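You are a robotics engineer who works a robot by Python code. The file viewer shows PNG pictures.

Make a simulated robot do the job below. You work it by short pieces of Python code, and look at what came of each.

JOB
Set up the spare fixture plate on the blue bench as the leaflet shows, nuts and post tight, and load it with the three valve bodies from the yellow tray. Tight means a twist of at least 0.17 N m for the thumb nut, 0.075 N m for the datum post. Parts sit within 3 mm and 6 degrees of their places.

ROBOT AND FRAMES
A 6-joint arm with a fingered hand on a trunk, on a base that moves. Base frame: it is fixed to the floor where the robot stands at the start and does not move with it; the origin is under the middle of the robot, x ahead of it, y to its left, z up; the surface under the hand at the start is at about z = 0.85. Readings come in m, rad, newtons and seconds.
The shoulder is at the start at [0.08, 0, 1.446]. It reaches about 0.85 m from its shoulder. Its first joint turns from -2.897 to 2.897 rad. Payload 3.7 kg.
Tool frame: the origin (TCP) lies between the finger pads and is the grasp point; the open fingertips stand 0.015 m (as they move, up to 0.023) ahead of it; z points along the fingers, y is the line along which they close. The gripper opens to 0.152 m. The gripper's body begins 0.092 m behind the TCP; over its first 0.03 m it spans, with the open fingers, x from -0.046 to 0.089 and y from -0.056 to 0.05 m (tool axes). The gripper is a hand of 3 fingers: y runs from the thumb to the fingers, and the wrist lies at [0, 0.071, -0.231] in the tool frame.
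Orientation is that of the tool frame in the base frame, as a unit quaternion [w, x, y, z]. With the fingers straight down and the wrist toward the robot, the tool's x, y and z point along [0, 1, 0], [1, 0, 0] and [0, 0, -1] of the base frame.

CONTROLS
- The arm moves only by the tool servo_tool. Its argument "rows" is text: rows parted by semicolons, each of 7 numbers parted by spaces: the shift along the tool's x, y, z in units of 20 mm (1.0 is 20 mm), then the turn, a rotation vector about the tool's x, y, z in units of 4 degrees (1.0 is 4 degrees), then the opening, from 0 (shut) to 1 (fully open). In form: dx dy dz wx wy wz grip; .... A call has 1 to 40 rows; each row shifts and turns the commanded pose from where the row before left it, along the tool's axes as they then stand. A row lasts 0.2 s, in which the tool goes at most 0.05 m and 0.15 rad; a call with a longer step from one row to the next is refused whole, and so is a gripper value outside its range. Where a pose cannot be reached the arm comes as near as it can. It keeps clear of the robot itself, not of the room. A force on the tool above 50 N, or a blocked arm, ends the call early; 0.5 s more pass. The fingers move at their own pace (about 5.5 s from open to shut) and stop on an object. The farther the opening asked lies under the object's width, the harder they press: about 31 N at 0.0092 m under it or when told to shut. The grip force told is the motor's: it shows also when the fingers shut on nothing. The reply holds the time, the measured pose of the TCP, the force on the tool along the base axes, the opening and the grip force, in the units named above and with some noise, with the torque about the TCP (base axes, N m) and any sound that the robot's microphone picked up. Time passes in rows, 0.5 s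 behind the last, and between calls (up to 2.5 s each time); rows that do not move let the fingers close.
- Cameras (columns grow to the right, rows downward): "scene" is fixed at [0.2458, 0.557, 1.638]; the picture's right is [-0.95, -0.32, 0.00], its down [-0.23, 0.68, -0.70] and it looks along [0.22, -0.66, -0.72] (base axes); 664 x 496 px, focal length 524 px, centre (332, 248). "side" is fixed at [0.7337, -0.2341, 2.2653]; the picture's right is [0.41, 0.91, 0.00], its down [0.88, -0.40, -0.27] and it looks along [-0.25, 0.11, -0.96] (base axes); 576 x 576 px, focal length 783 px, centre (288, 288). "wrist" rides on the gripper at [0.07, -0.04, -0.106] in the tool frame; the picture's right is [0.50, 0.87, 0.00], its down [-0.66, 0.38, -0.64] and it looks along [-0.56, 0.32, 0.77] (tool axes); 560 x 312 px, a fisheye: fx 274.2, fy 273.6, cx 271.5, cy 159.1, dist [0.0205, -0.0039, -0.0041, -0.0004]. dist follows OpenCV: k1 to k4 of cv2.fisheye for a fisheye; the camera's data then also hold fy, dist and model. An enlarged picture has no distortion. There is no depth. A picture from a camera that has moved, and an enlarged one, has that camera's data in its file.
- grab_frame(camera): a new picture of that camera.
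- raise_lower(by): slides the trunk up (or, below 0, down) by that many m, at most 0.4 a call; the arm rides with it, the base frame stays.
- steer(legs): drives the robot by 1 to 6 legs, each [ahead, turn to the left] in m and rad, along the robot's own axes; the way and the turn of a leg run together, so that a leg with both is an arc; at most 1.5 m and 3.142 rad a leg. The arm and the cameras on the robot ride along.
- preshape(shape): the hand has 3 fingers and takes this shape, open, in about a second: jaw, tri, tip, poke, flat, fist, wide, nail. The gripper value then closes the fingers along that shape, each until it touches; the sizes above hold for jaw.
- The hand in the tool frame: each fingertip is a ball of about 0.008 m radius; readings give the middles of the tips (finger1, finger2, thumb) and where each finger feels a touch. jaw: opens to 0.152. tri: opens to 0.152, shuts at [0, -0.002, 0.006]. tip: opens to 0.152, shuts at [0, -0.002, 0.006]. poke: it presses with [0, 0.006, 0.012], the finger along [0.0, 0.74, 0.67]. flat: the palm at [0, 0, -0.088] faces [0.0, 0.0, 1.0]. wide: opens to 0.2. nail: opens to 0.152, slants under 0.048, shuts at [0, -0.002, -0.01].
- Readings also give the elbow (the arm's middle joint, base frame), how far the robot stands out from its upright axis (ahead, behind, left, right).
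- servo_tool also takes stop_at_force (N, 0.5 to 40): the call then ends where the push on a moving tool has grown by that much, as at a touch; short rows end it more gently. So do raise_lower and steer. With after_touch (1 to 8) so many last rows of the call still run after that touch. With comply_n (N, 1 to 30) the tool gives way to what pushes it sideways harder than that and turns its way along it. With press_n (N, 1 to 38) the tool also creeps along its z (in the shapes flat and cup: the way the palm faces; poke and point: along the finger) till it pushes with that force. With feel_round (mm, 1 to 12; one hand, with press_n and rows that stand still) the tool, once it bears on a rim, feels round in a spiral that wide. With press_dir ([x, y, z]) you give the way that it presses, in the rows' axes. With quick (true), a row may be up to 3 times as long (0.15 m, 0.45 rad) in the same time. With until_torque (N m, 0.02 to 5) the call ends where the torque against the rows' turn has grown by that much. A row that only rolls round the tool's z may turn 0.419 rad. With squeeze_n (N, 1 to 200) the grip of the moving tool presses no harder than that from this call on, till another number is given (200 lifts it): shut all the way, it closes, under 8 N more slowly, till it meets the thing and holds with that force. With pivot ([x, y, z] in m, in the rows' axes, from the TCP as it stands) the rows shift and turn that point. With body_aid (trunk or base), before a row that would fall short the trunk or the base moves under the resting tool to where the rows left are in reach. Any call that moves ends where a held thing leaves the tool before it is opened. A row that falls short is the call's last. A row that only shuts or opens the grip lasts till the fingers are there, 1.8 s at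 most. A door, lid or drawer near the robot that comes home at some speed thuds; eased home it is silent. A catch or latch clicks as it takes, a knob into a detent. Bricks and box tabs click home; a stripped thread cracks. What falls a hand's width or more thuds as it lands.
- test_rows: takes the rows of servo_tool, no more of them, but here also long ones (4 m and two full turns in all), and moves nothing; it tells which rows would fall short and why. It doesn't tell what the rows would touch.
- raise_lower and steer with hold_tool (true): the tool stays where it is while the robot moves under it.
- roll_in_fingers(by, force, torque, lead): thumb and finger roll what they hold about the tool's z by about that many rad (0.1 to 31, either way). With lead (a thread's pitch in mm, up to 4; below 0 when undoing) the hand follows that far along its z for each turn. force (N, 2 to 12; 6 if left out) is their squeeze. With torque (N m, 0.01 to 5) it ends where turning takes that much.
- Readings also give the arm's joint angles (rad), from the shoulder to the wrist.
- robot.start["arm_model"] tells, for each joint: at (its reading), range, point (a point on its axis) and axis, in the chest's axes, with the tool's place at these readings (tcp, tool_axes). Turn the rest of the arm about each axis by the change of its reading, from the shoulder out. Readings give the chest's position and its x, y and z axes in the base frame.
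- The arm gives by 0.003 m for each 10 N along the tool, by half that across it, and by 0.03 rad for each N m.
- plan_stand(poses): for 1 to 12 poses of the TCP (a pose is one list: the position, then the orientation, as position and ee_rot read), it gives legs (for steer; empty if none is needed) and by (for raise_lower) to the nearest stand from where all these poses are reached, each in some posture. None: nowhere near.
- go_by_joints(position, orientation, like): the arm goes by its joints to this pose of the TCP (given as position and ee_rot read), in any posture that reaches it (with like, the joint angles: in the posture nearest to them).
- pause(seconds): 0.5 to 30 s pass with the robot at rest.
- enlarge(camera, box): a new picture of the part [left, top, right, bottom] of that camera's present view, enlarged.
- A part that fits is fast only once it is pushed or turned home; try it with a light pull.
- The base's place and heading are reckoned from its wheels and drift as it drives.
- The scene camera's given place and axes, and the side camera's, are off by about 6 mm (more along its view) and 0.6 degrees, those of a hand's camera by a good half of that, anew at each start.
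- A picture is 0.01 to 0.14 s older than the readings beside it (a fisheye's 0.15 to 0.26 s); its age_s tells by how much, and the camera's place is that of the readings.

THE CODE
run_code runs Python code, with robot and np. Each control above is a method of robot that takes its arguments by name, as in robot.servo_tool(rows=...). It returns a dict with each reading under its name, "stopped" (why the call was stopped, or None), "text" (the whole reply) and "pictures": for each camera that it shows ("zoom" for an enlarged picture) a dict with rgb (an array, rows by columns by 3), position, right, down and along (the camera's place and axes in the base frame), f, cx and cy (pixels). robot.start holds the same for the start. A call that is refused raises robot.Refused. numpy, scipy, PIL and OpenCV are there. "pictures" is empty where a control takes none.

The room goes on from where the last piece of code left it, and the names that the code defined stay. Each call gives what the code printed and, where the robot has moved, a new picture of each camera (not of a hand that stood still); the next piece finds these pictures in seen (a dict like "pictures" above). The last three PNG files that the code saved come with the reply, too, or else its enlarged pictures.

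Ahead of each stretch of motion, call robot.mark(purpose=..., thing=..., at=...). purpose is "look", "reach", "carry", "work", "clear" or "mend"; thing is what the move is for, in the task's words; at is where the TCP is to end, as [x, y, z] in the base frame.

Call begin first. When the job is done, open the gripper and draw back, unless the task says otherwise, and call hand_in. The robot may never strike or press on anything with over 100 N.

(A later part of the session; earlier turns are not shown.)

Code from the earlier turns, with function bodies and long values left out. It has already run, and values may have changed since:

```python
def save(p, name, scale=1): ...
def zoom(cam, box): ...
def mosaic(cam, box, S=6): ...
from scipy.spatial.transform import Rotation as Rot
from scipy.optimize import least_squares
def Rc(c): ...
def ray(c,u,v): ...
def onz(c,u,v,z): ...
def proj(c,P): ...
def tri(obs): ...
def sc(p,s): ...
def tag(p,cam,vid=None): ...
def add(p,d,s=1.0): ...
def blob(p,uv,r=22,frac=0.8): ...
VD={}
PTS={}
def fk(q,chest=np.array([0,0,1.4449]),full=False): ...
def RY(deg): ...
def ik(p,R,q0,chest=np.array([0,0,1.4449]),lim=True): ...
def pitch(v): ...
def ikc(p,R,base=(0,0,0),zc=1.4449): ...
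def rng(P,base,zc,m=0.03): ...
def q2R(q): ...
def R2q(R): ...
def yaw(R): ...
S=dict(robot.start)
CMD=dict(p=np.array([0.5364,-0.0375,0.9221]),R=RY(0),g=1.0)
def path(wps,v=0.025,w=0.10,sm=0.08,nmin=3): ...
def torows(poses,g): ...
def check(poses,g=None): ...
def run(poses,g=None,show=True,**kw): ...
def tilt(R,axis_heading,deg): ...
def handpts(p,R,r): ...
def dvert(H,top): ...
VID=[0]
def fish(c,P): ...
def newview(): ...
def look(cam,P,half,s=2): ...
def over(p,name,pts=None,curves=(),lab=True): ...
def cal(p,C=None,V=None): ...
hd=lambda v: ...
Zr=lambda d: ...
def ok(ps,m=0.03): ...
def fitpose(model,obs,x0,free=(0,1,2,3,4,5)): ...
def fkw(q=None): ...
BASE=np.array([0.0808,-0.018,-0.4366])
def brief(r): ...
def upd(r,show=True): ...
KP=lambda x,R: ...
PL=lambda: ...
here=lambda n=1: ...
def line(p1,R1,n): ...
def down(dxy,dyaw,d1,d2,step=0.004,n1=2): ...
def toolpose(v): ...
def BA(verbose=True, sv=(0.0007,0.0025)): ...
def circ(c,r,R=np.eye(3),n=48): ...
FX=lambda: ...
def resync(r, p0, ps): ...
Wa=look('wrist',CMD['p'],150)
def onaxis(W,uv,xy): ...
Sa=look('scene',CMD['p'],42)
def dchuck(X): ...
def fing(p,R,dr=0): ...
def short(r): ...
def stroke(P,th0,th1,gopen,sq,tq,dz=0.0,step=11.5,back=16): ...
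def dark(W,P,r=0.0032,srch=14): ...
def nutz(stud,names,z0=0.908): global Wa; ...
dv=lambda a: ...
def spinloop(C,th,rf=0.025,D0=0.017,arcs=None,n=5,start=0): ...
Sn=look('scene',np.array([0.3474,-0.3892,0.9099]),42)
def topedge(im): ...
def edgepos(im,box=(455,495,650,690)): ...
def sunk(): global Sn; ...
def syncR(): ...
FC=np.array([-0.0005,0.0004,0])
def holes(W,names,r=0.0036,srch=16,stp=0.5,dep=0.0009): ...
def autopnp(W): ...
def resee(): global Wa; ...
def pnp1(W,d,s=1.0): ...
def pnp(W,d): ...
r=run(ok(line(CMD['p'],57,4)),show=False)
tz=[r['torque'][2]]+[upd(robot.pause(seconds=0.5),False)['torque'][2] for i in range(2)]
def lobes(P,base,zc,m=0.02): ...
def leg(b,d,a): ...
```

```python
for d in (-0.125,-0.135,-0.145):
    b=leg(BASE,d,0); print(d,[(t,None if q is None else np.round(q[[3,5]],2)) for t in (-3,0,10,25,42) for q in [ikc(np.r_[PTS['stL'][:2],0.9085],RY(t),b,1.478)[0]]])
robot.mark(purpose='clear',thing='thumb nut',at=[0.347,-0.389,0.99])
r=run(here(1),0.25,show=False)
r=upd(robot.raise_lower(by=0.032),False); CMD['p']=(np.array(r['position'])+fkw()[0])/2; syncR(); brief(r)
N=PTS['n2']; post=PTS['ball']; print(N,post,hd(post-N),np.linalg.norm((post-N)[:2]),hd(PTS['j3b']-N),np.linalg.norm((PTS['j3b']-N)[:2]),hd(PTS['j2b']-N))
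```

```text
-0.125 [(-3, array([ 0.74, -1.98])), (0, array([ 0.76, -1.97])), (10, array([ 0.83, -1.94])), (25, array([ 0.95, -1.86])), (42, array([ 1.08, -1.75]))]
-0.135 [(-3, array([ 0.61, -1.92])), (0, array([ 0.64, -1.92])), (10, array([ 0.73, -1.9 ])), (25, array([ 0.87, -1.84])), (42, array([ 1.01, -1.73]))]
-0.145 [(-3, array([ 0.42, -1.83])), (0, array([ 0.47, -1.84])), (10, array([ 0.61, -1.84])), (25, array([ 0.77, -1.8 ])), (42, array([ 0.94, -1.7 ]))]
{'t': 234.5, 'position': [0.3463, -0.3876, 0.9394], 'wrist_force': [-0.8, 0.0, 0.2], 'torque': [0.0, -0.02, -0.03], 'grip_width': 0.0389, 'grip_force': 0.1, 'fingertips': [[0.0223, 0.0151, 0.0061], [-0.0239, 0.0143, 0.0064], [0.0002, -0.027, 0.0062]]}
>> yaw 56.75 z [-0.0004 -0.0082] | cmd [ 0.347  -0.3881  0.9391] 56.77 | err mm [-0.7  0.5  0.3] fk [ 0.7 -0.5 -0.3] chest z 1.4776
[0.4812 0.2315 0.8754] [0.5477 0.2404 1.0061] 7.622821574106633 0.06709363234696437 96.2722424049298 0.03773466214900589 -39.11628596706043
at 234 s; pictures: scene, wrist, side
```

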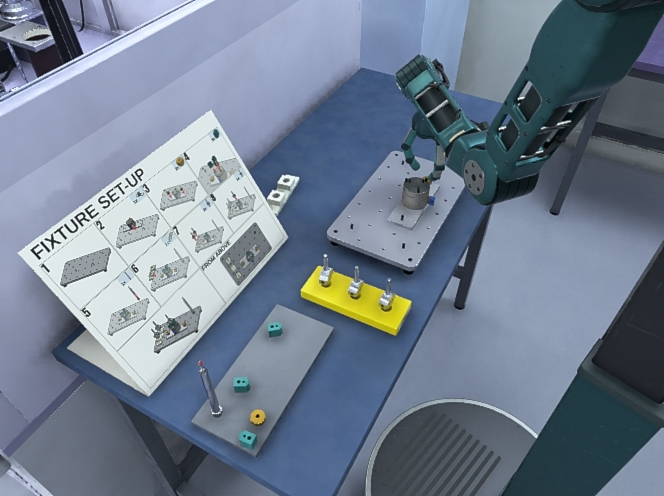

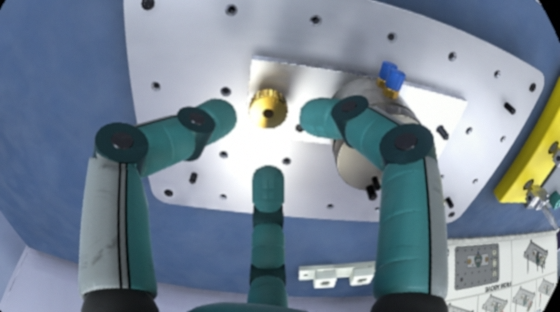

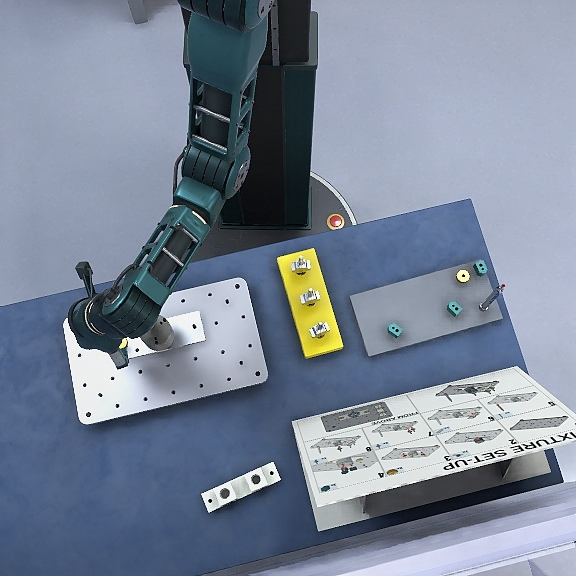

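```python
J=dict(mid=(0.057,0,-0.040),dist=(0.041,0,-0.008))
def fing(p,R,dr=0):
    out=[]
    for a in (30,150,270):
        d=np.array([np.cos(np.radians(a)),np.sin(np.radians(a)),0])
        K=[d*0.04+[0,0,-0.095],d*(J['mid'][0]+.6*dr)+[0,0,J['mid'][2]-.3*dr],d*(J['dist'][0]+.9*dr)+[0,0,J['dist'][2]-.2*dr],d*(0.023+dr)+[0,0,0.006]]
        for i in range(3):
            for t in np.linspace(0,1,10): out.append(K[i]*(1-t)+K[i+1]*t)
    return p+np.array(out)@R.T
def body(p,R):
    B_=[[x,y,z] for z in (-0.095,-0.11,-0.125,-0.14) for x,y in [(-.046,-.02),(-.046,0),(-.046,.02),(-.046,.04),(-.025,.05),(0,.05),(.025,.05),(.046,.04),(.046,0),(.03,-.04),(.012,-.056),(-.012,-.056),(-.03,-.04),(.089,-.04),(.08,-.058),(.06,-.056),(.08,-.025)]]
    return p+np.array(B_)@R.T
def clearpost(ps,dr,top=None):
    top=PTS['ball']+[0,0,0.003] if top is None else top
    a=min(dvert(fing(p,R,dr),top) for p,R in ps)-0.015-0.006; b=min(dvert(body(p,R),top) for p,R in ps)-0.006
    print('post clearance fingers %.4f body %.4f'%(a,b)); return min(a,b)
G=np.array([N[0]+0.0005,N[1]-0.002,0.8772]); 
ps=ok(path([(CMD['p']+[0.003,0,0.05],65),([0.42,-0.25,1.0],85),([0.46,-0.03,1.0],115),([0.462,0.2,0.985],122),(G+[-0.003,0,0.07],108),(G+[0,0,0.028],105)],v=0.028,sm=0.05))
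print(len(ps),ikc(G,RY(105),BASE,1.4776))
assert clearpost(ps+[(G,RY(105))],0.003)>0.008
robot.mark(purpose='reach',thing='thumb nut',at=list(map(float,G)))
r=run(ps,0.23)
newview(); Wa=look('wrist',N,150); over(Wa,'a.png',PTS)
Sa=look('scene',N+[0.02,0,0.06],60); over(Sa,'b.png',PTS)
```

```text
[0.45 0.43 0.41 0.39 0.38 0.36 0.34 0.32 0.31 0.29 0.27 0.25 0.23 0.21 0.19 0.17 0.15 0.13 0.1  0.07 0.04 0.02 0.01 0.01 0.01 0.01 0.02 0.03 0.05 0.08 0.12
 0.16 0.2 ]
Traceback (most recent call last):
  File "code57", line 19, in <module>
    ps=ok(path([(CMD['p']+[0.003,0,0.05],65),([0.42,-0.25,1.0],85),([0.46,-0.03,1.0],115),([0.462,0.2,0.985],122),(G+[-0.003,0,0.07],108),(G+[0,0,0.028],105)],v=0.028,sm=0.05))
  File "code23", line 14, in ok
    assert min(mg)>m
           ^^^^^^^^^
AssertionError
at 234 s; pictures: none, as the robot has not moved
```

```python
ps=ok(path([(CMD['p']+[0.003,0,0.05],65),([0.42,-0.25,1.0],88),([0.46,-0.03,1.0],122),([0.462,0.195,0.975],128),(G+[-0.004,0,0.06],109),(G+[0,0,0.028],105)],v=0.028,sm=0.05))
print(len(ps),ikc(G,RY(105),BASE,1.4776))
assert clearpost(ps+[(G,RY(105))],0.003)>0.008 and ikc(G,RY(105),BASE,1.4776)[1]>0.05
robot.mark(purpose='reach',thing='thumb nut',at=list(map(float,G)))
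r=run(ps+[ps[-1]],0.23)
newview(); Wa=look('wrist',N,150); over(Wa,'a.png',PTS)
Sa=look('scene',N+[0.02,0,0.06],60); over(Sa,'b.png',PTS)
```

```text
34 (array([-1.2814,  0.6311,  0.    ,  0.6222, -0.5695, -1.6681, -0.922 ]), np.float64(0.33907799054165233))
post clearance fingers 0.0180 body 0.0156
{'t': 241.7, 'position': [0.4814, 0.231, 0.9048], 'wrist_force': [0.2, -0.2, 0.6], 'torque': [0.04, 0.02, 0.02], 'grip_width': 0.0347, 'grip_force': 0.1, 'fingertips': [[0.0218, 0.0127, 0.007], [-0.0221, 0.0128, 0.0057], [-0.0004, -0.0265, 0.0062]]}
>> yaw 105.06 z [-0.0008  0.006 ] | cmd [0.4817 0.2295 0.9052] 105.00 | err mm [-0.3  1.5 -0.4] fk [ 0.1  0.2 -0.6] chest z 1.4775
j2b (229,588) j2s (236,556) lfBL (160,899) n1 (94,131) j3b (705,654) j3s (675,673) n2 (565,545) 
ball (339,256) j2b (653,412) j2s (695,410) n1 (1010,274) j3b (741,876) j3s (701,860) n2 (809,696)
at 242 s; pictures: scene, wrist, side, a.png, b.png
```

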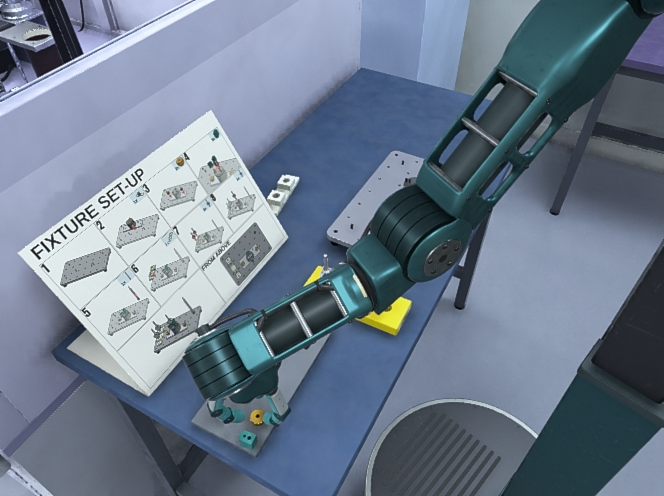

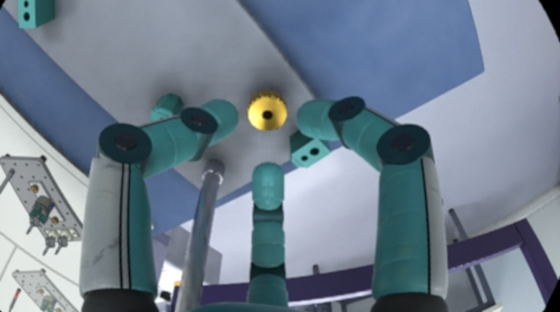

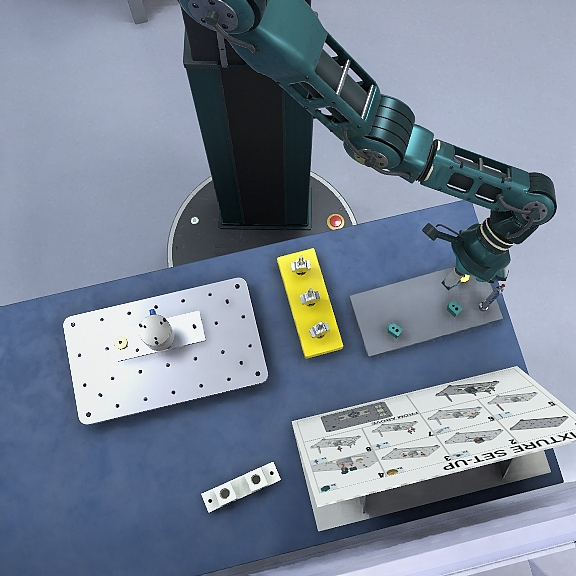

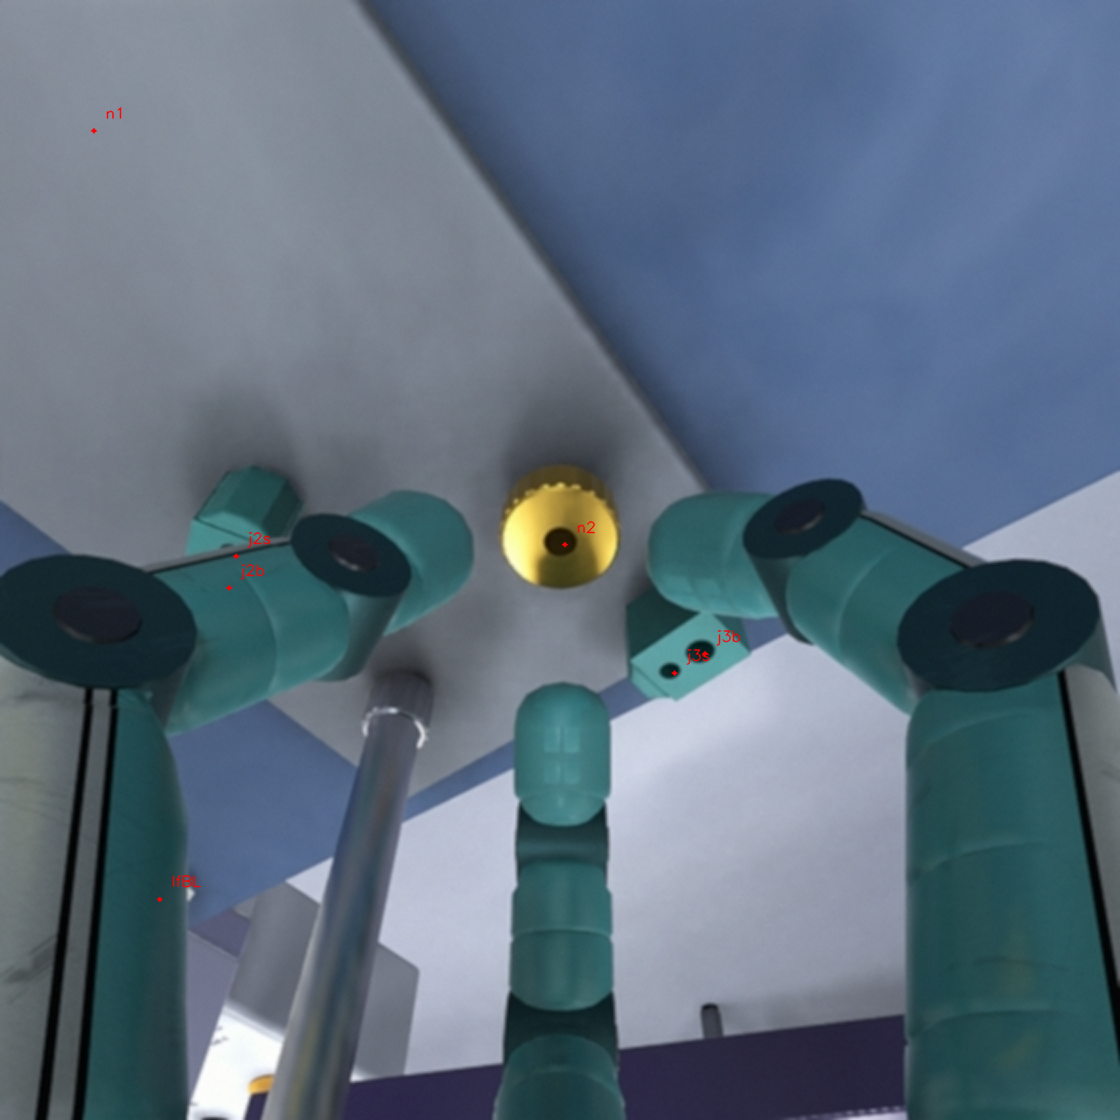

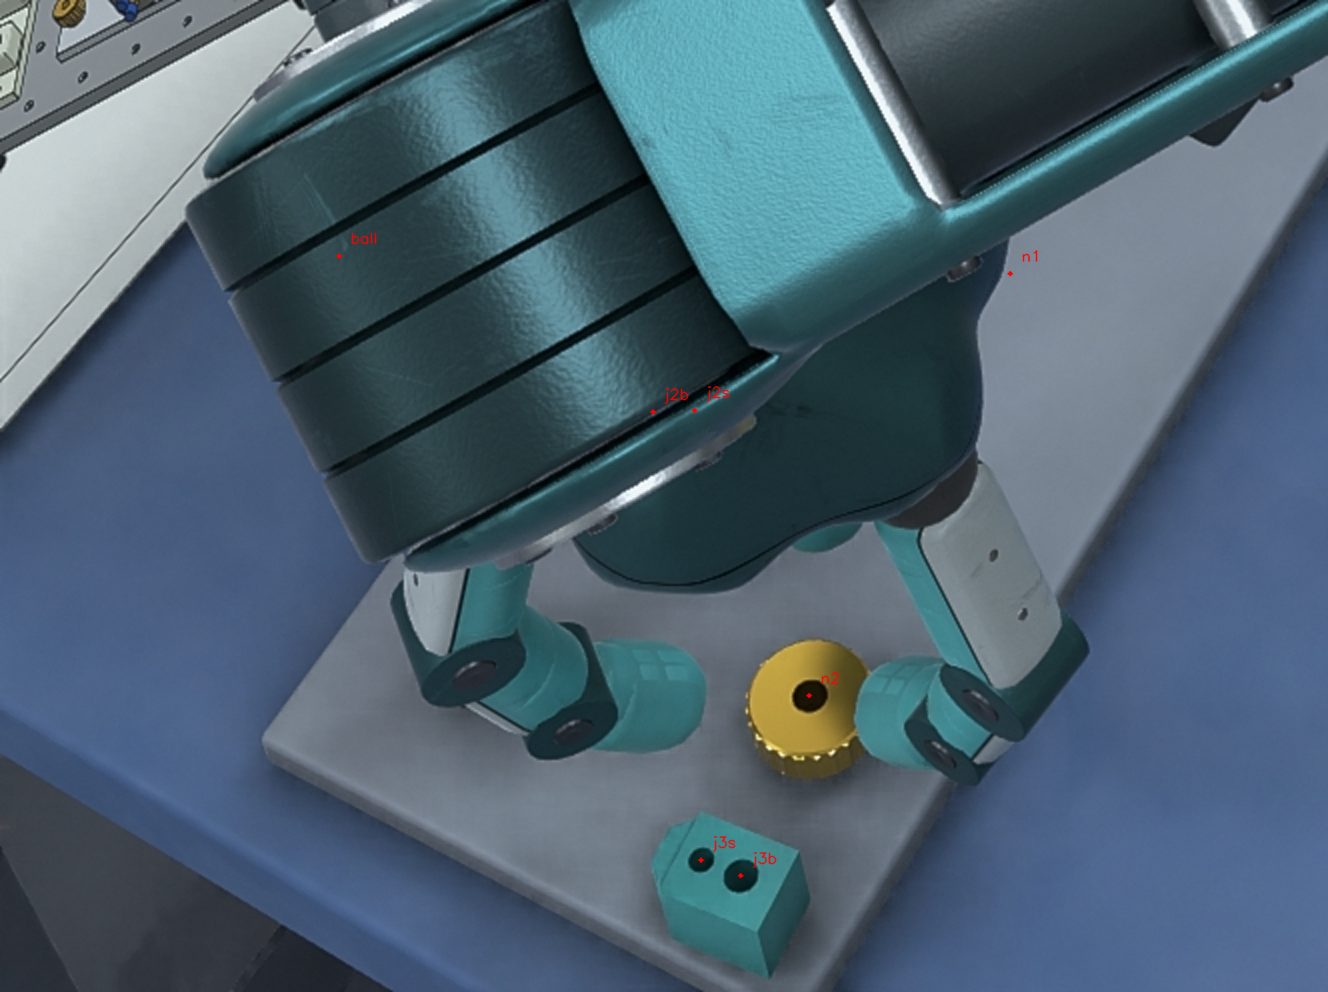

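```python
def pnp2(W,d,pr=(0.001,0.003)):
    v=W['vid']; P=np.array([PTS[n] for n in d]); UV=np.array([d[n] for n in d],float); W_={k:x for k,x in W.items() if k!='rgb'}
    s=least_squares(lambda x:np.r_[((proj(cal(W_,V={v:x}),P)-UV)).ravel(),x/np.array([pr[0]]*3+[pr[1]]*3)],np.zeros(6),method='lm'); VD[v]=s.x
    p,R=toolpose(v); print('res',np.round(s.fun[:-6],1),'tool',p,R[:2,2],'%.1f'%yaw(R),'vs cmd',np.round((p-CMD['p'])*1000,1)); return p,R
p,R=pnp2(Wa,dict(n2=(560,542),j3b=(700,651),j3s=(670,671)))
d=N-R@FC-p; print(d); assert np.linalg.norm(d[:2])<0.004
G=np.array([CMD['p'][0]+d[0],CMD['p'][1]+d[1],0.8778])
ps=ok(path([(G,105)],v=0.009))
r=run(ps+[ps[-1]]*2,[0.23]*len(ps)+[0,0],squeeze_n=10)
newview(); Wa=look('wrist',N,150); over(Wa,'a.png',PTS)
```

```text
res [-0.   0.1  0.2  0.3 -0.  -0.3] tool [0.4815 0.2321 0.9054] [-0.0021  0.0046] 105.0 vs cmd [-0.2  2.6  0.2]
[-0.0007 -0.0011 -0.0301]
{'t': 244.5, 'position': [0.4812, 0.2293, 0.8792], 'wrist_force': [0.2, 0.1, -0.1], 'mean force': [0.31, -0.02, 0.41], 'torque': [-0.01, 0.0, 0.01], 'grip_width': 0.021, 'grip_force': 9.8, 'fingertips': [[0.0158, 0.0094, 0.0054], [-0.0153, 0.0084, 0.0049], [-0.0004, -0.0179, 0.0058]], 'touch': [[0.0117, 0.0054, 0.0045], [-0.0104, 0.0061, 0.0045], [0.0009, -0.011, 0.0067]]}
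>> yaw 105.06 z [-0.0008  0.006 ] | cmd [0.481  0.2284 0.8778] 105.00 | err mm [0.2 0.9 1.4] fk [1.3 1.1 1.1] chest z 1.4775
j2b (183,618) j2s (189,585) lfBL (128,922) j3b (725,687) j3s (691,707) n2 (567,569)
at 245 s; pictures: scene, wrist, side, a.png
```

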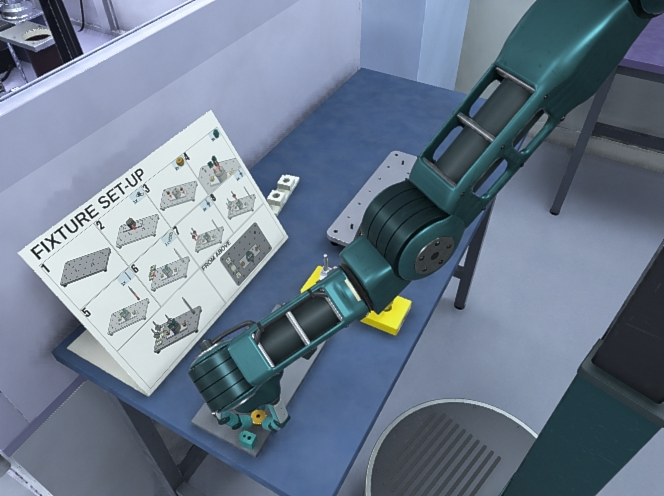

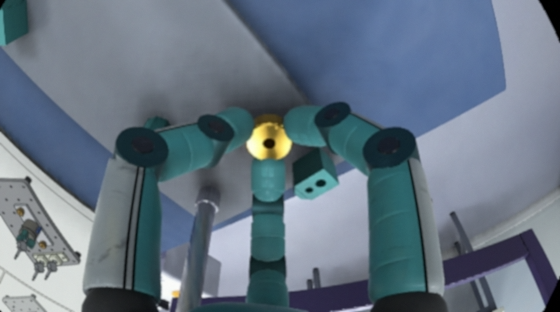

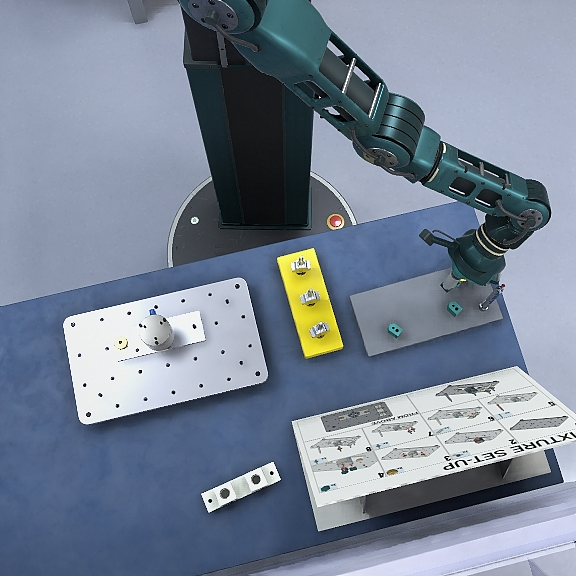

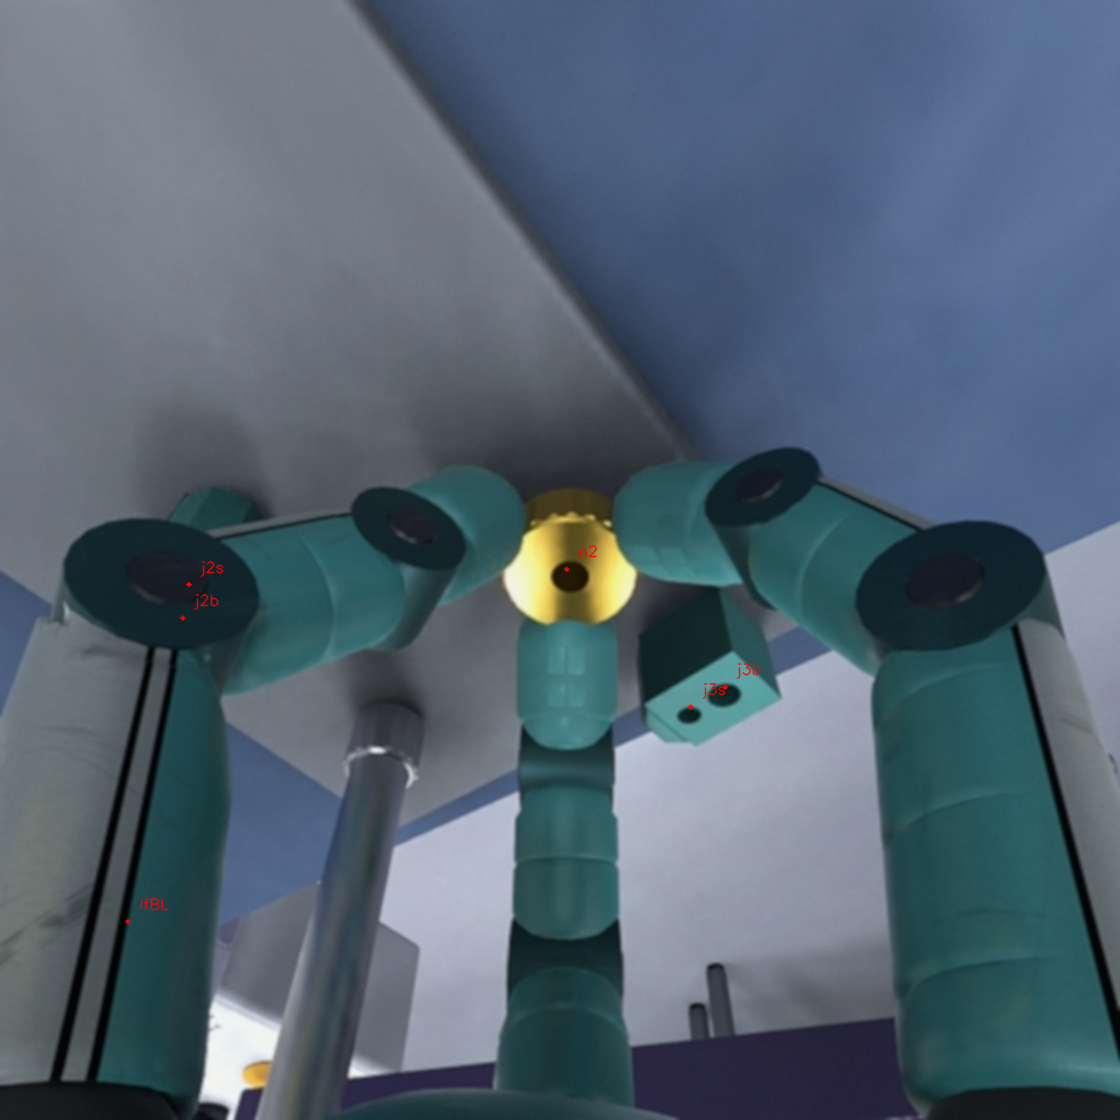

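```python
sL=PTS['stL']; T=np.r_[sL[:2]+0.132*dv(np.degrees(BASE[2]))[:2],0.965]
robot.mark(purpose='carry',thing='thumb nut',at=[float(sL[0]),float(sL[1]),0.91])
ps=ok(path([(CMD['p']+[-0.004,0,0.06],109),([0.462,0.195,0.975],128),([0.475,-0.03,1.0],118),([0.485,-0.2,0.99],78),(T,38)],v=0.028,sm=0.05))
assert clearpost(ps,0)>0.008
r=run(ps)
ch0=(np.array(r['chest position']),np.array(r['chest axes']))
r=upd(robot.steer(legs=[[-0.132,0]]),False); r=upd(robot.pause(seconds=0.5),False)
def rebase(r):
    global BASE
    c=np.array(r['chest position']); ax=np.array(r['chest axes'])
    nb=np.array([c[0],c[1],np.arctan2(ax[0][1],ax[0][0])]); Z=Rot.from_euler('z',nb[2]-BASE[2]).as_matrix()
    CMD['p']=Z@(CMD['p']-[BASE[0],BASE[1],0])+[nb[0],nb[1],0]; CMD['R']=Z@CMD['R']; BASE=nb; print('base',nb)
rebase(r); brief(r)
p,R=resee(); print(VD[VID[0]]); over(Wa,'a.png',FX(),lab=False)
print([(t,ikc(np.r_[sL[:2],0.9075],RY(t),BASE,1.4775)[1]) for t in (-3,0,20,42)])
```

```text
post clearance fingers 0.0187 body 0.0170
{'t': 251.6, 'position': [0.4911, -0.315, 0.9663], 'wrist_force': [0.7, 0.6, -0.2], 'torque': [-0.01, -0.01, 0.02], 'grip_width': 0.021, 'grip_force': 10.3, 'fingertips': [[0.0158, 0.0094, 0.0054], [-0.0153, 0.0084, 0.0049], [-0.0004, -0.0179, 0.0058]], 'touch': [[0.0106, 0.0055, 0.005], [-0.0104, 0.0057, 0.0052], [0.0013, -0.0104, 0.0056]]}
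>> yaw 37.95 z [0.0009 0.0018] | cmd [ 0.4911 -0.3148  0.965 ] 38.00 | err mm [ 0.  -0.2  1.3] fk [ 0.6 -0.4  0.8] chest z 1.4775
base [-0.0406  0.0403 -0.4392]
{'t': 254.0, 'position': [0.3695, -0.2576, 0.9656], 'wrist_force': [0.2, 0.5, -0.7], 'mean force': [-0.49, 0.34, -0.54], 'torque': [0.0, 0.04, 0.01], 'grip_width': 0.02, 'grip_force': 6.8, 'fingertips': [[0.0158, 0.0094, 0.0054], [-0.0151, 0.0092, 0.0061], [-0.0004, -0.0179, 0.0058]], 'touch': [[0.0098, 0.005, 0.005], [-0.0105, 0.0062, 0.0064], [0.0012, -0.0105, 0.0055]]}
>> yaw 37.69 z [0.0009 0.0018] | cmd [ 0.3689 -0.2576  0.965 ] 37.85 | err mm [ 0.6 -0.   0.6] fk [-0.3  0.1  0.6] chest z 1.4781
  seen tool [ 0.3677 -0.2583  0.9659] [0.0011 0.0019] 37.9 vs cmd [-1.2 -0.7  0.9] res 0.6 9
[-0.0005 -0.0012 -0.0001  0.001   0.0023 -0.0017]
[(-3, np.float64(0.08902941489736138)), (0, np.float64(0.09209185019956179)), (20, np.float64(0.15054547347984437)), (42, np.float64(0.2835267331810478))]
at 254 s; pictures: scene, wrist, side, a.png
```

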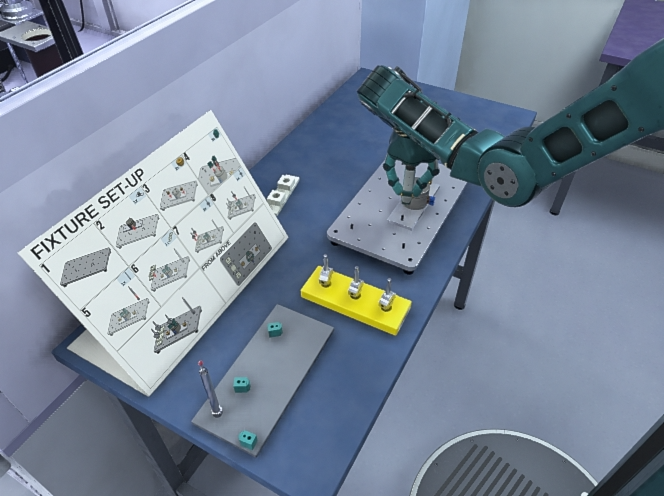

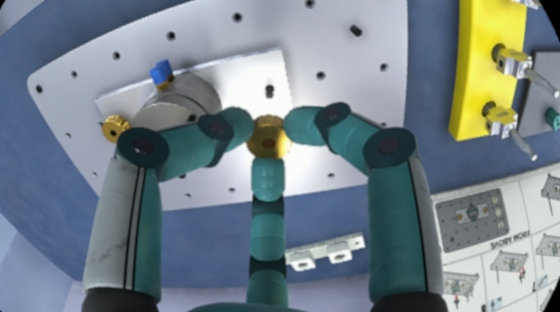

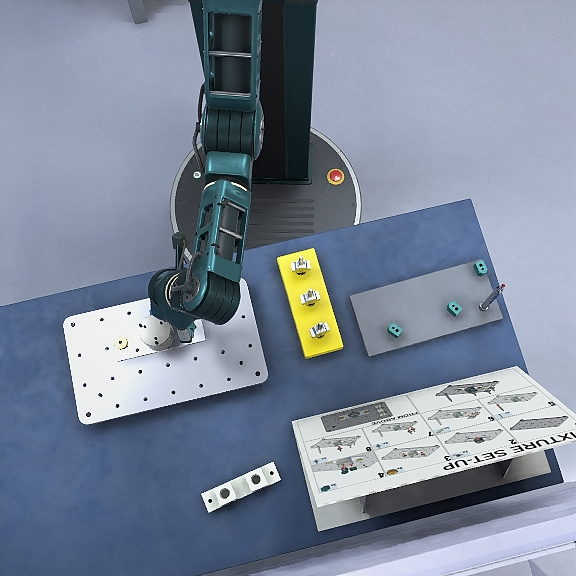

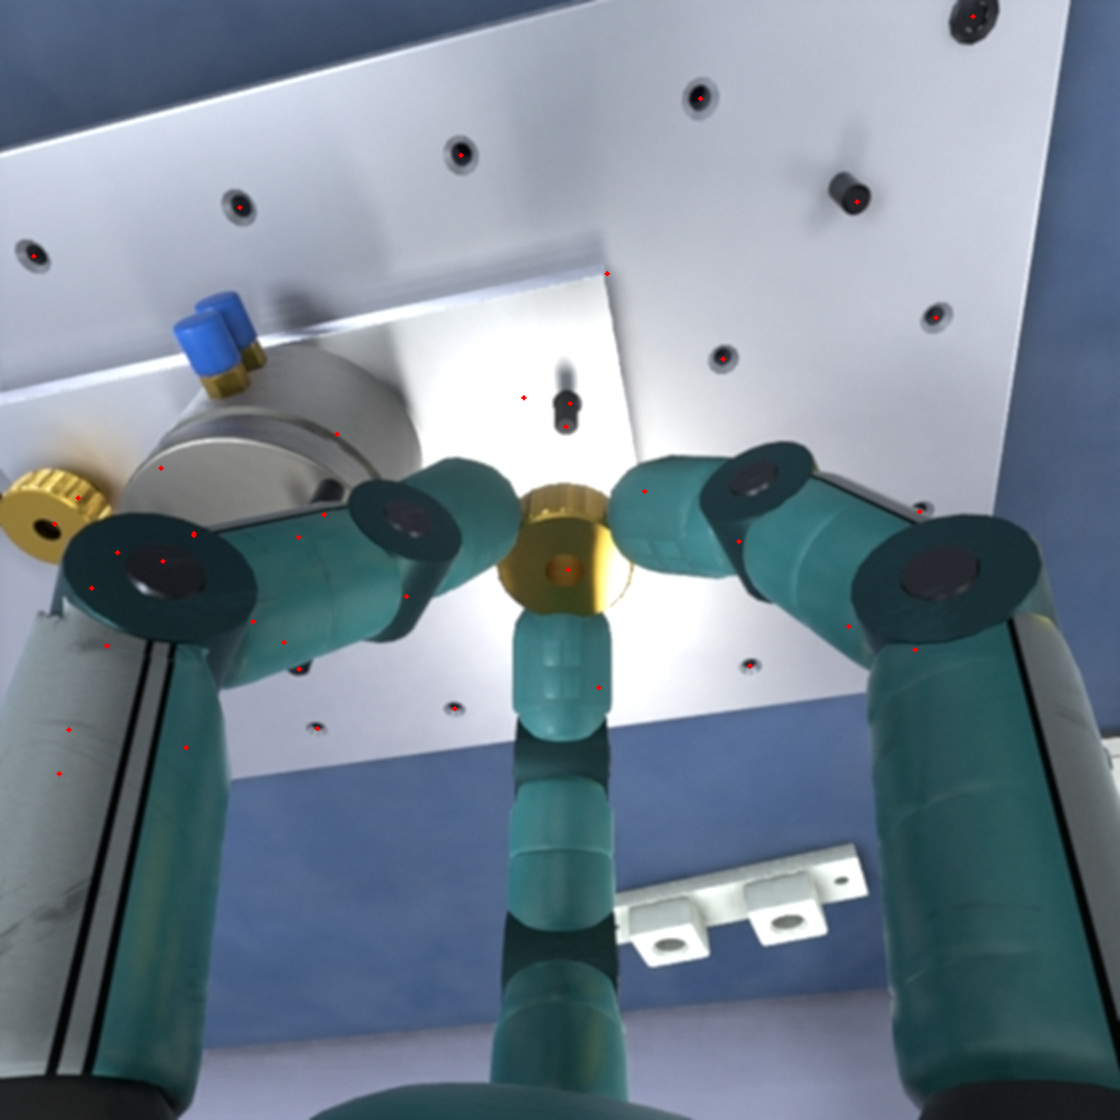

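```python
def intool(W,uv,z):
    p,R=toolpose(W['vid']); o,d=ray(cal(W),*uv); o=R.T@(o-p); d=R.T@d; return o+d*(z-o[2])/d[2]
nt=intool(Wa,(565,569),0.003); print(nt)
CMD['p']=p.copy(); CMD['R']=Rot.from_matrix([R,q2R(S['ee_rot'])]).mean().as_matrix()
T=sL+[0,0,0.0145+0.006]-RY(41)@nt
ps=ok(path([(T,41)],v=0.012)); r=run(ps+[ps[-1]])
p,R=resee(); Pn=p+R@nt; print(Pn,sL)
over(Wa,'a.png',FX(),curves=[circ(Pn,0.0113),circ(Pn,0.0032)],lab=False)
PSL=sL+[0,0,0.01]; Sa=look('scene',PSL,42); over(Sa,'b.png',FX(),curves=[circ(Pn,0.0113),circ(Pn-[0,0,0.0145],0.008)],lab=False)
```

```text
[0.0005 0.0007 0.003 ]
{'t': 255.7, 'position': [0.3744, -0.26, 0.9256], 'wrist_force': [0.4, 0.1, -0.4], 'torque': [-0.01, 0.02, 0.0], 'grip_width': 0.0197, 'grip_force': 7.0, 'fingertips': [[0.0158, 0.0094, 0.0054], [-0.0151, 0.0092, 0.0061], [-0.0004, -0.0179, 0.0058]], 'touch': [[0.0107, 0.0055, 0.0046], [-0.0103, 0.006, 0.0059], [0.0007, -0.0109, 0.0057]]}
>> yaw 41.07 z [-0.0025 -0.0055] | cmd [ 0.3712 -0.2599  0.9261] 41.00 | err mm [ 3.2 -0.1 -0.5] fk [ 1.6  0.5 -0.4] chest z 1.4776
  seen tool [ 0.3711 -0.2592  0.9264] [ 0.0003 -0.0032] 41.2 vs cmd [-0.1  0.7  0.3] res 0.6 9
[ 0.3713 -0.2583  0.9234] [ 0.3714 -0.259   0.9026]
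at 256 s; pictures: scene, wrist, side, a.png, b.png
```

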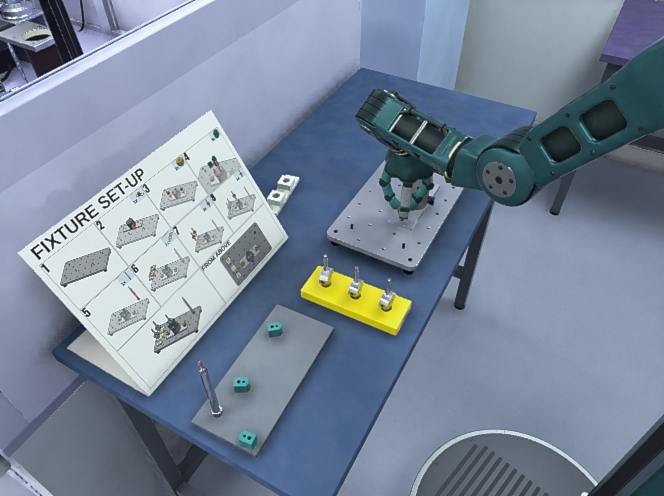

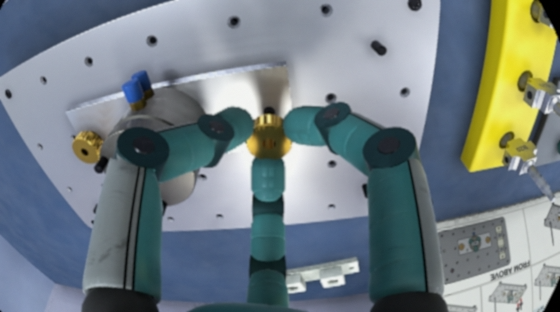

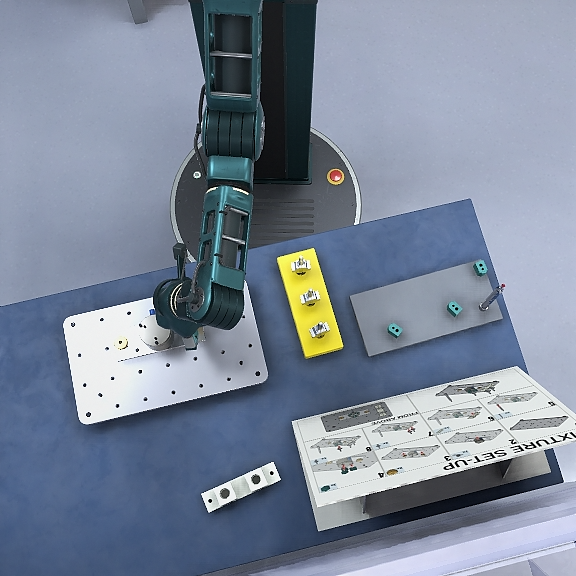

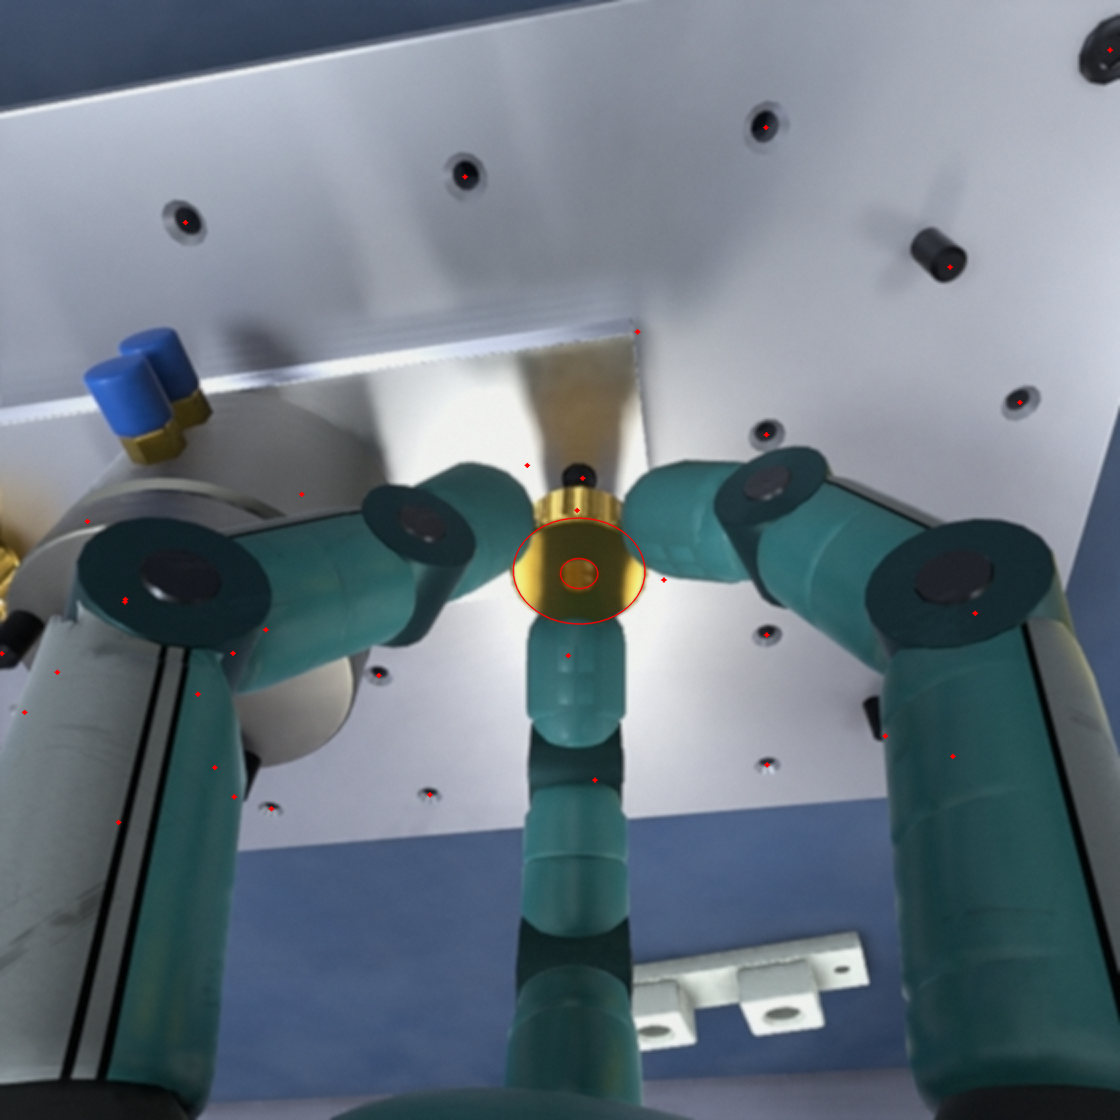

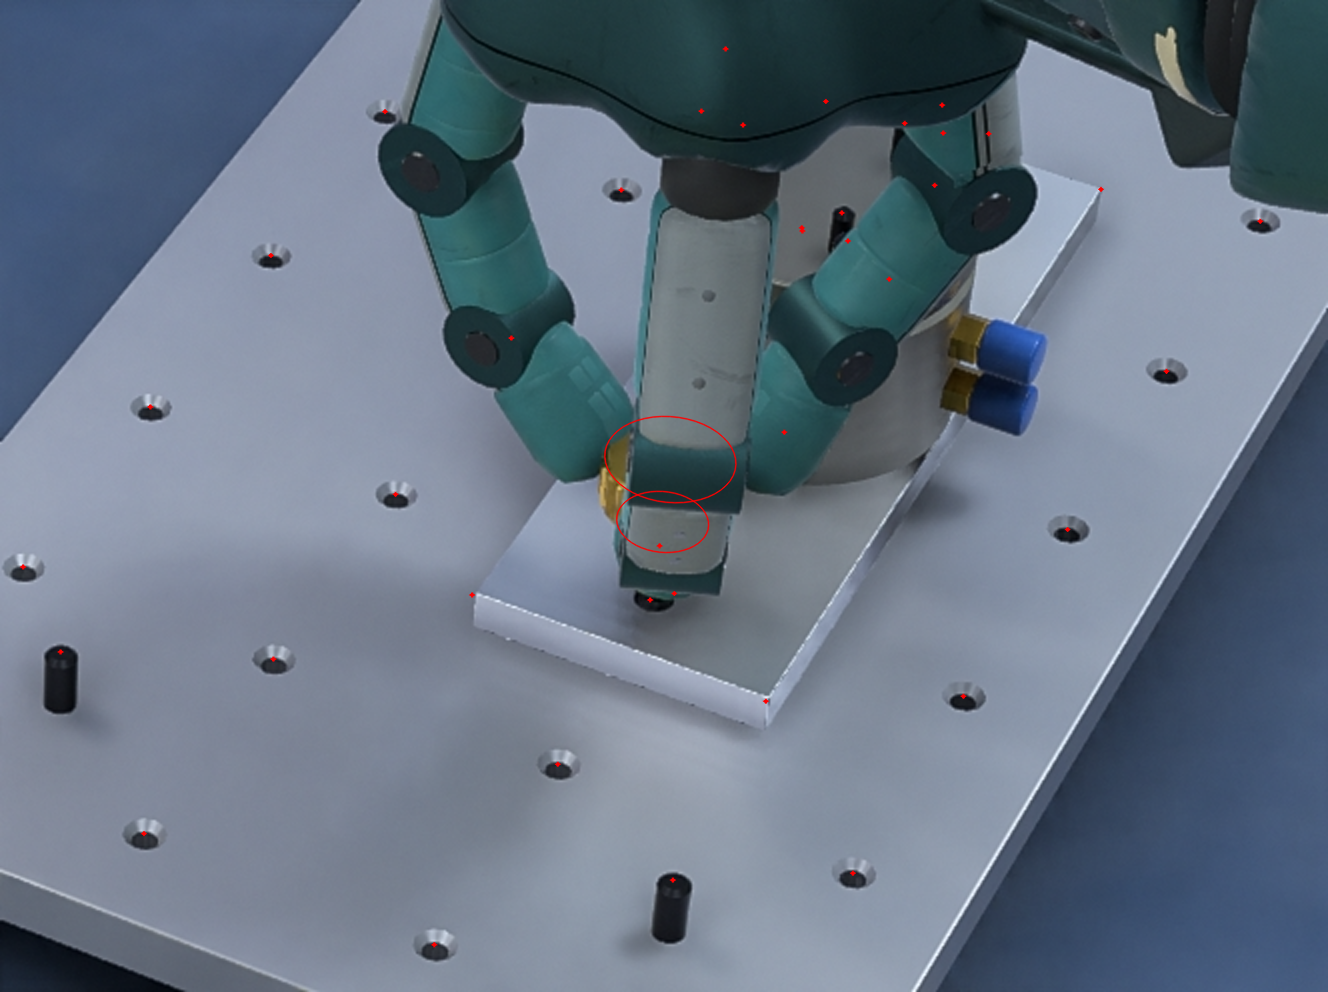

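```python
z0=CMD['p'][2]
r=run(ok(down((0.0001,-0.0006),0,0.004,0.0125,step=0.002)),stop_at_force=3); resync(r,None,None)
print('went',z0-CMD['p'][2]); assert z0-CMD['p'][2]>0.0125
robot.mark(purpose='work',thing='thumb nut',at=[float(sL[0]),float(sL[1]),0.9075])
r=run(ok(line(CMD['p']-[0,0,0.0003],-3,6),0.015),until_torque=0.12)
r=upd(robot.pause(seconds=0.5),False)
p,R=resee(); Pn=onaxis(Wa,dark(Wa,np.r_[sL[:2],0.909]),sL[:2]); print(Pn)
over(Wa,'a.png',FX(),curves=[circ(Pn,0.0113),circ(Pn,0.0032)],lab=False)
Sa=look('scene',PSL,42); over(Sa,'b.png',FX(),curves=[circ(Pn,0.0113)],lab=False)
```

```text
{'t': 258.1, 'position': [0.3728, -0.2599, 0.912], 'wrist_force': [-0.5, 0.0, 0.9], 'torque': [0.02, -0.01, 0.0], 'grip_width': 0.0201, 'grip_force': 8.3, 'fingertips': [[0.0158, 0.0094, 0.0054], [-0.0151, 0.0092, 0.0061], [-0.0004, -0.0179, 0.0058]], 'touch': [[0.0106, 0.006, 0.0053], [-0.0101, 0.0054, 0.0064], [0.0011, -0.0115, 0.0058]]}
  !! stopped in row 9: the force on the tool changed by as much as was asked; the commanded pose now lies on the row's line, as far along as the tool got
>> yaw 41.07 z [-0.0025 -0.0055] | cmd [ 0.3713 -0.2605  0.9096] 41.00 | err mm [1.5 0.6 2.4] fk [0.7 1.  1.7] chest z 1.4776
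cmd z -> 0.9116383017953316
went 0.014460807594734892
{'t': 259.8, 'position': [0.3725, -0.26, 0.9118], 'wrist_force': [0.0, 2.7, 1.2], 'torque': [-0.01, 0.03, 0.02], 'grip_width': 0.0197, 'grip_force': 9.2, 'fingertips': [[0.0158, 0.0094, 0.0054], [-0.0146, 0.0083, 0.0065], [-0.0004, -0.0179, 0.0058]], 'touch': [[0.0116, 0.0052, 0.0048], [-0.009, 0.0052, 0.0062], [0.0009, -0.0116, 0.0066]]}
>> yaw -3.00 z [-0.0042  0.0015] | cmd [ 0.3713 -0.2605  0.9113] -3.00 | err mm [1.2 0.5 0.5] fk [0.9 0.8 0.2] chest z 1.4776
  seen tool [ 0.3707 -0.2601  0.9119] [-0.0037  0.0019] -2.8 vs cmd [-0.7  0.3  0.6] res 0.3 6
[ 0.3714 -0.259   0.9097]
at 260 s; pictures: scene, wrist, side, a.png, b.png
```

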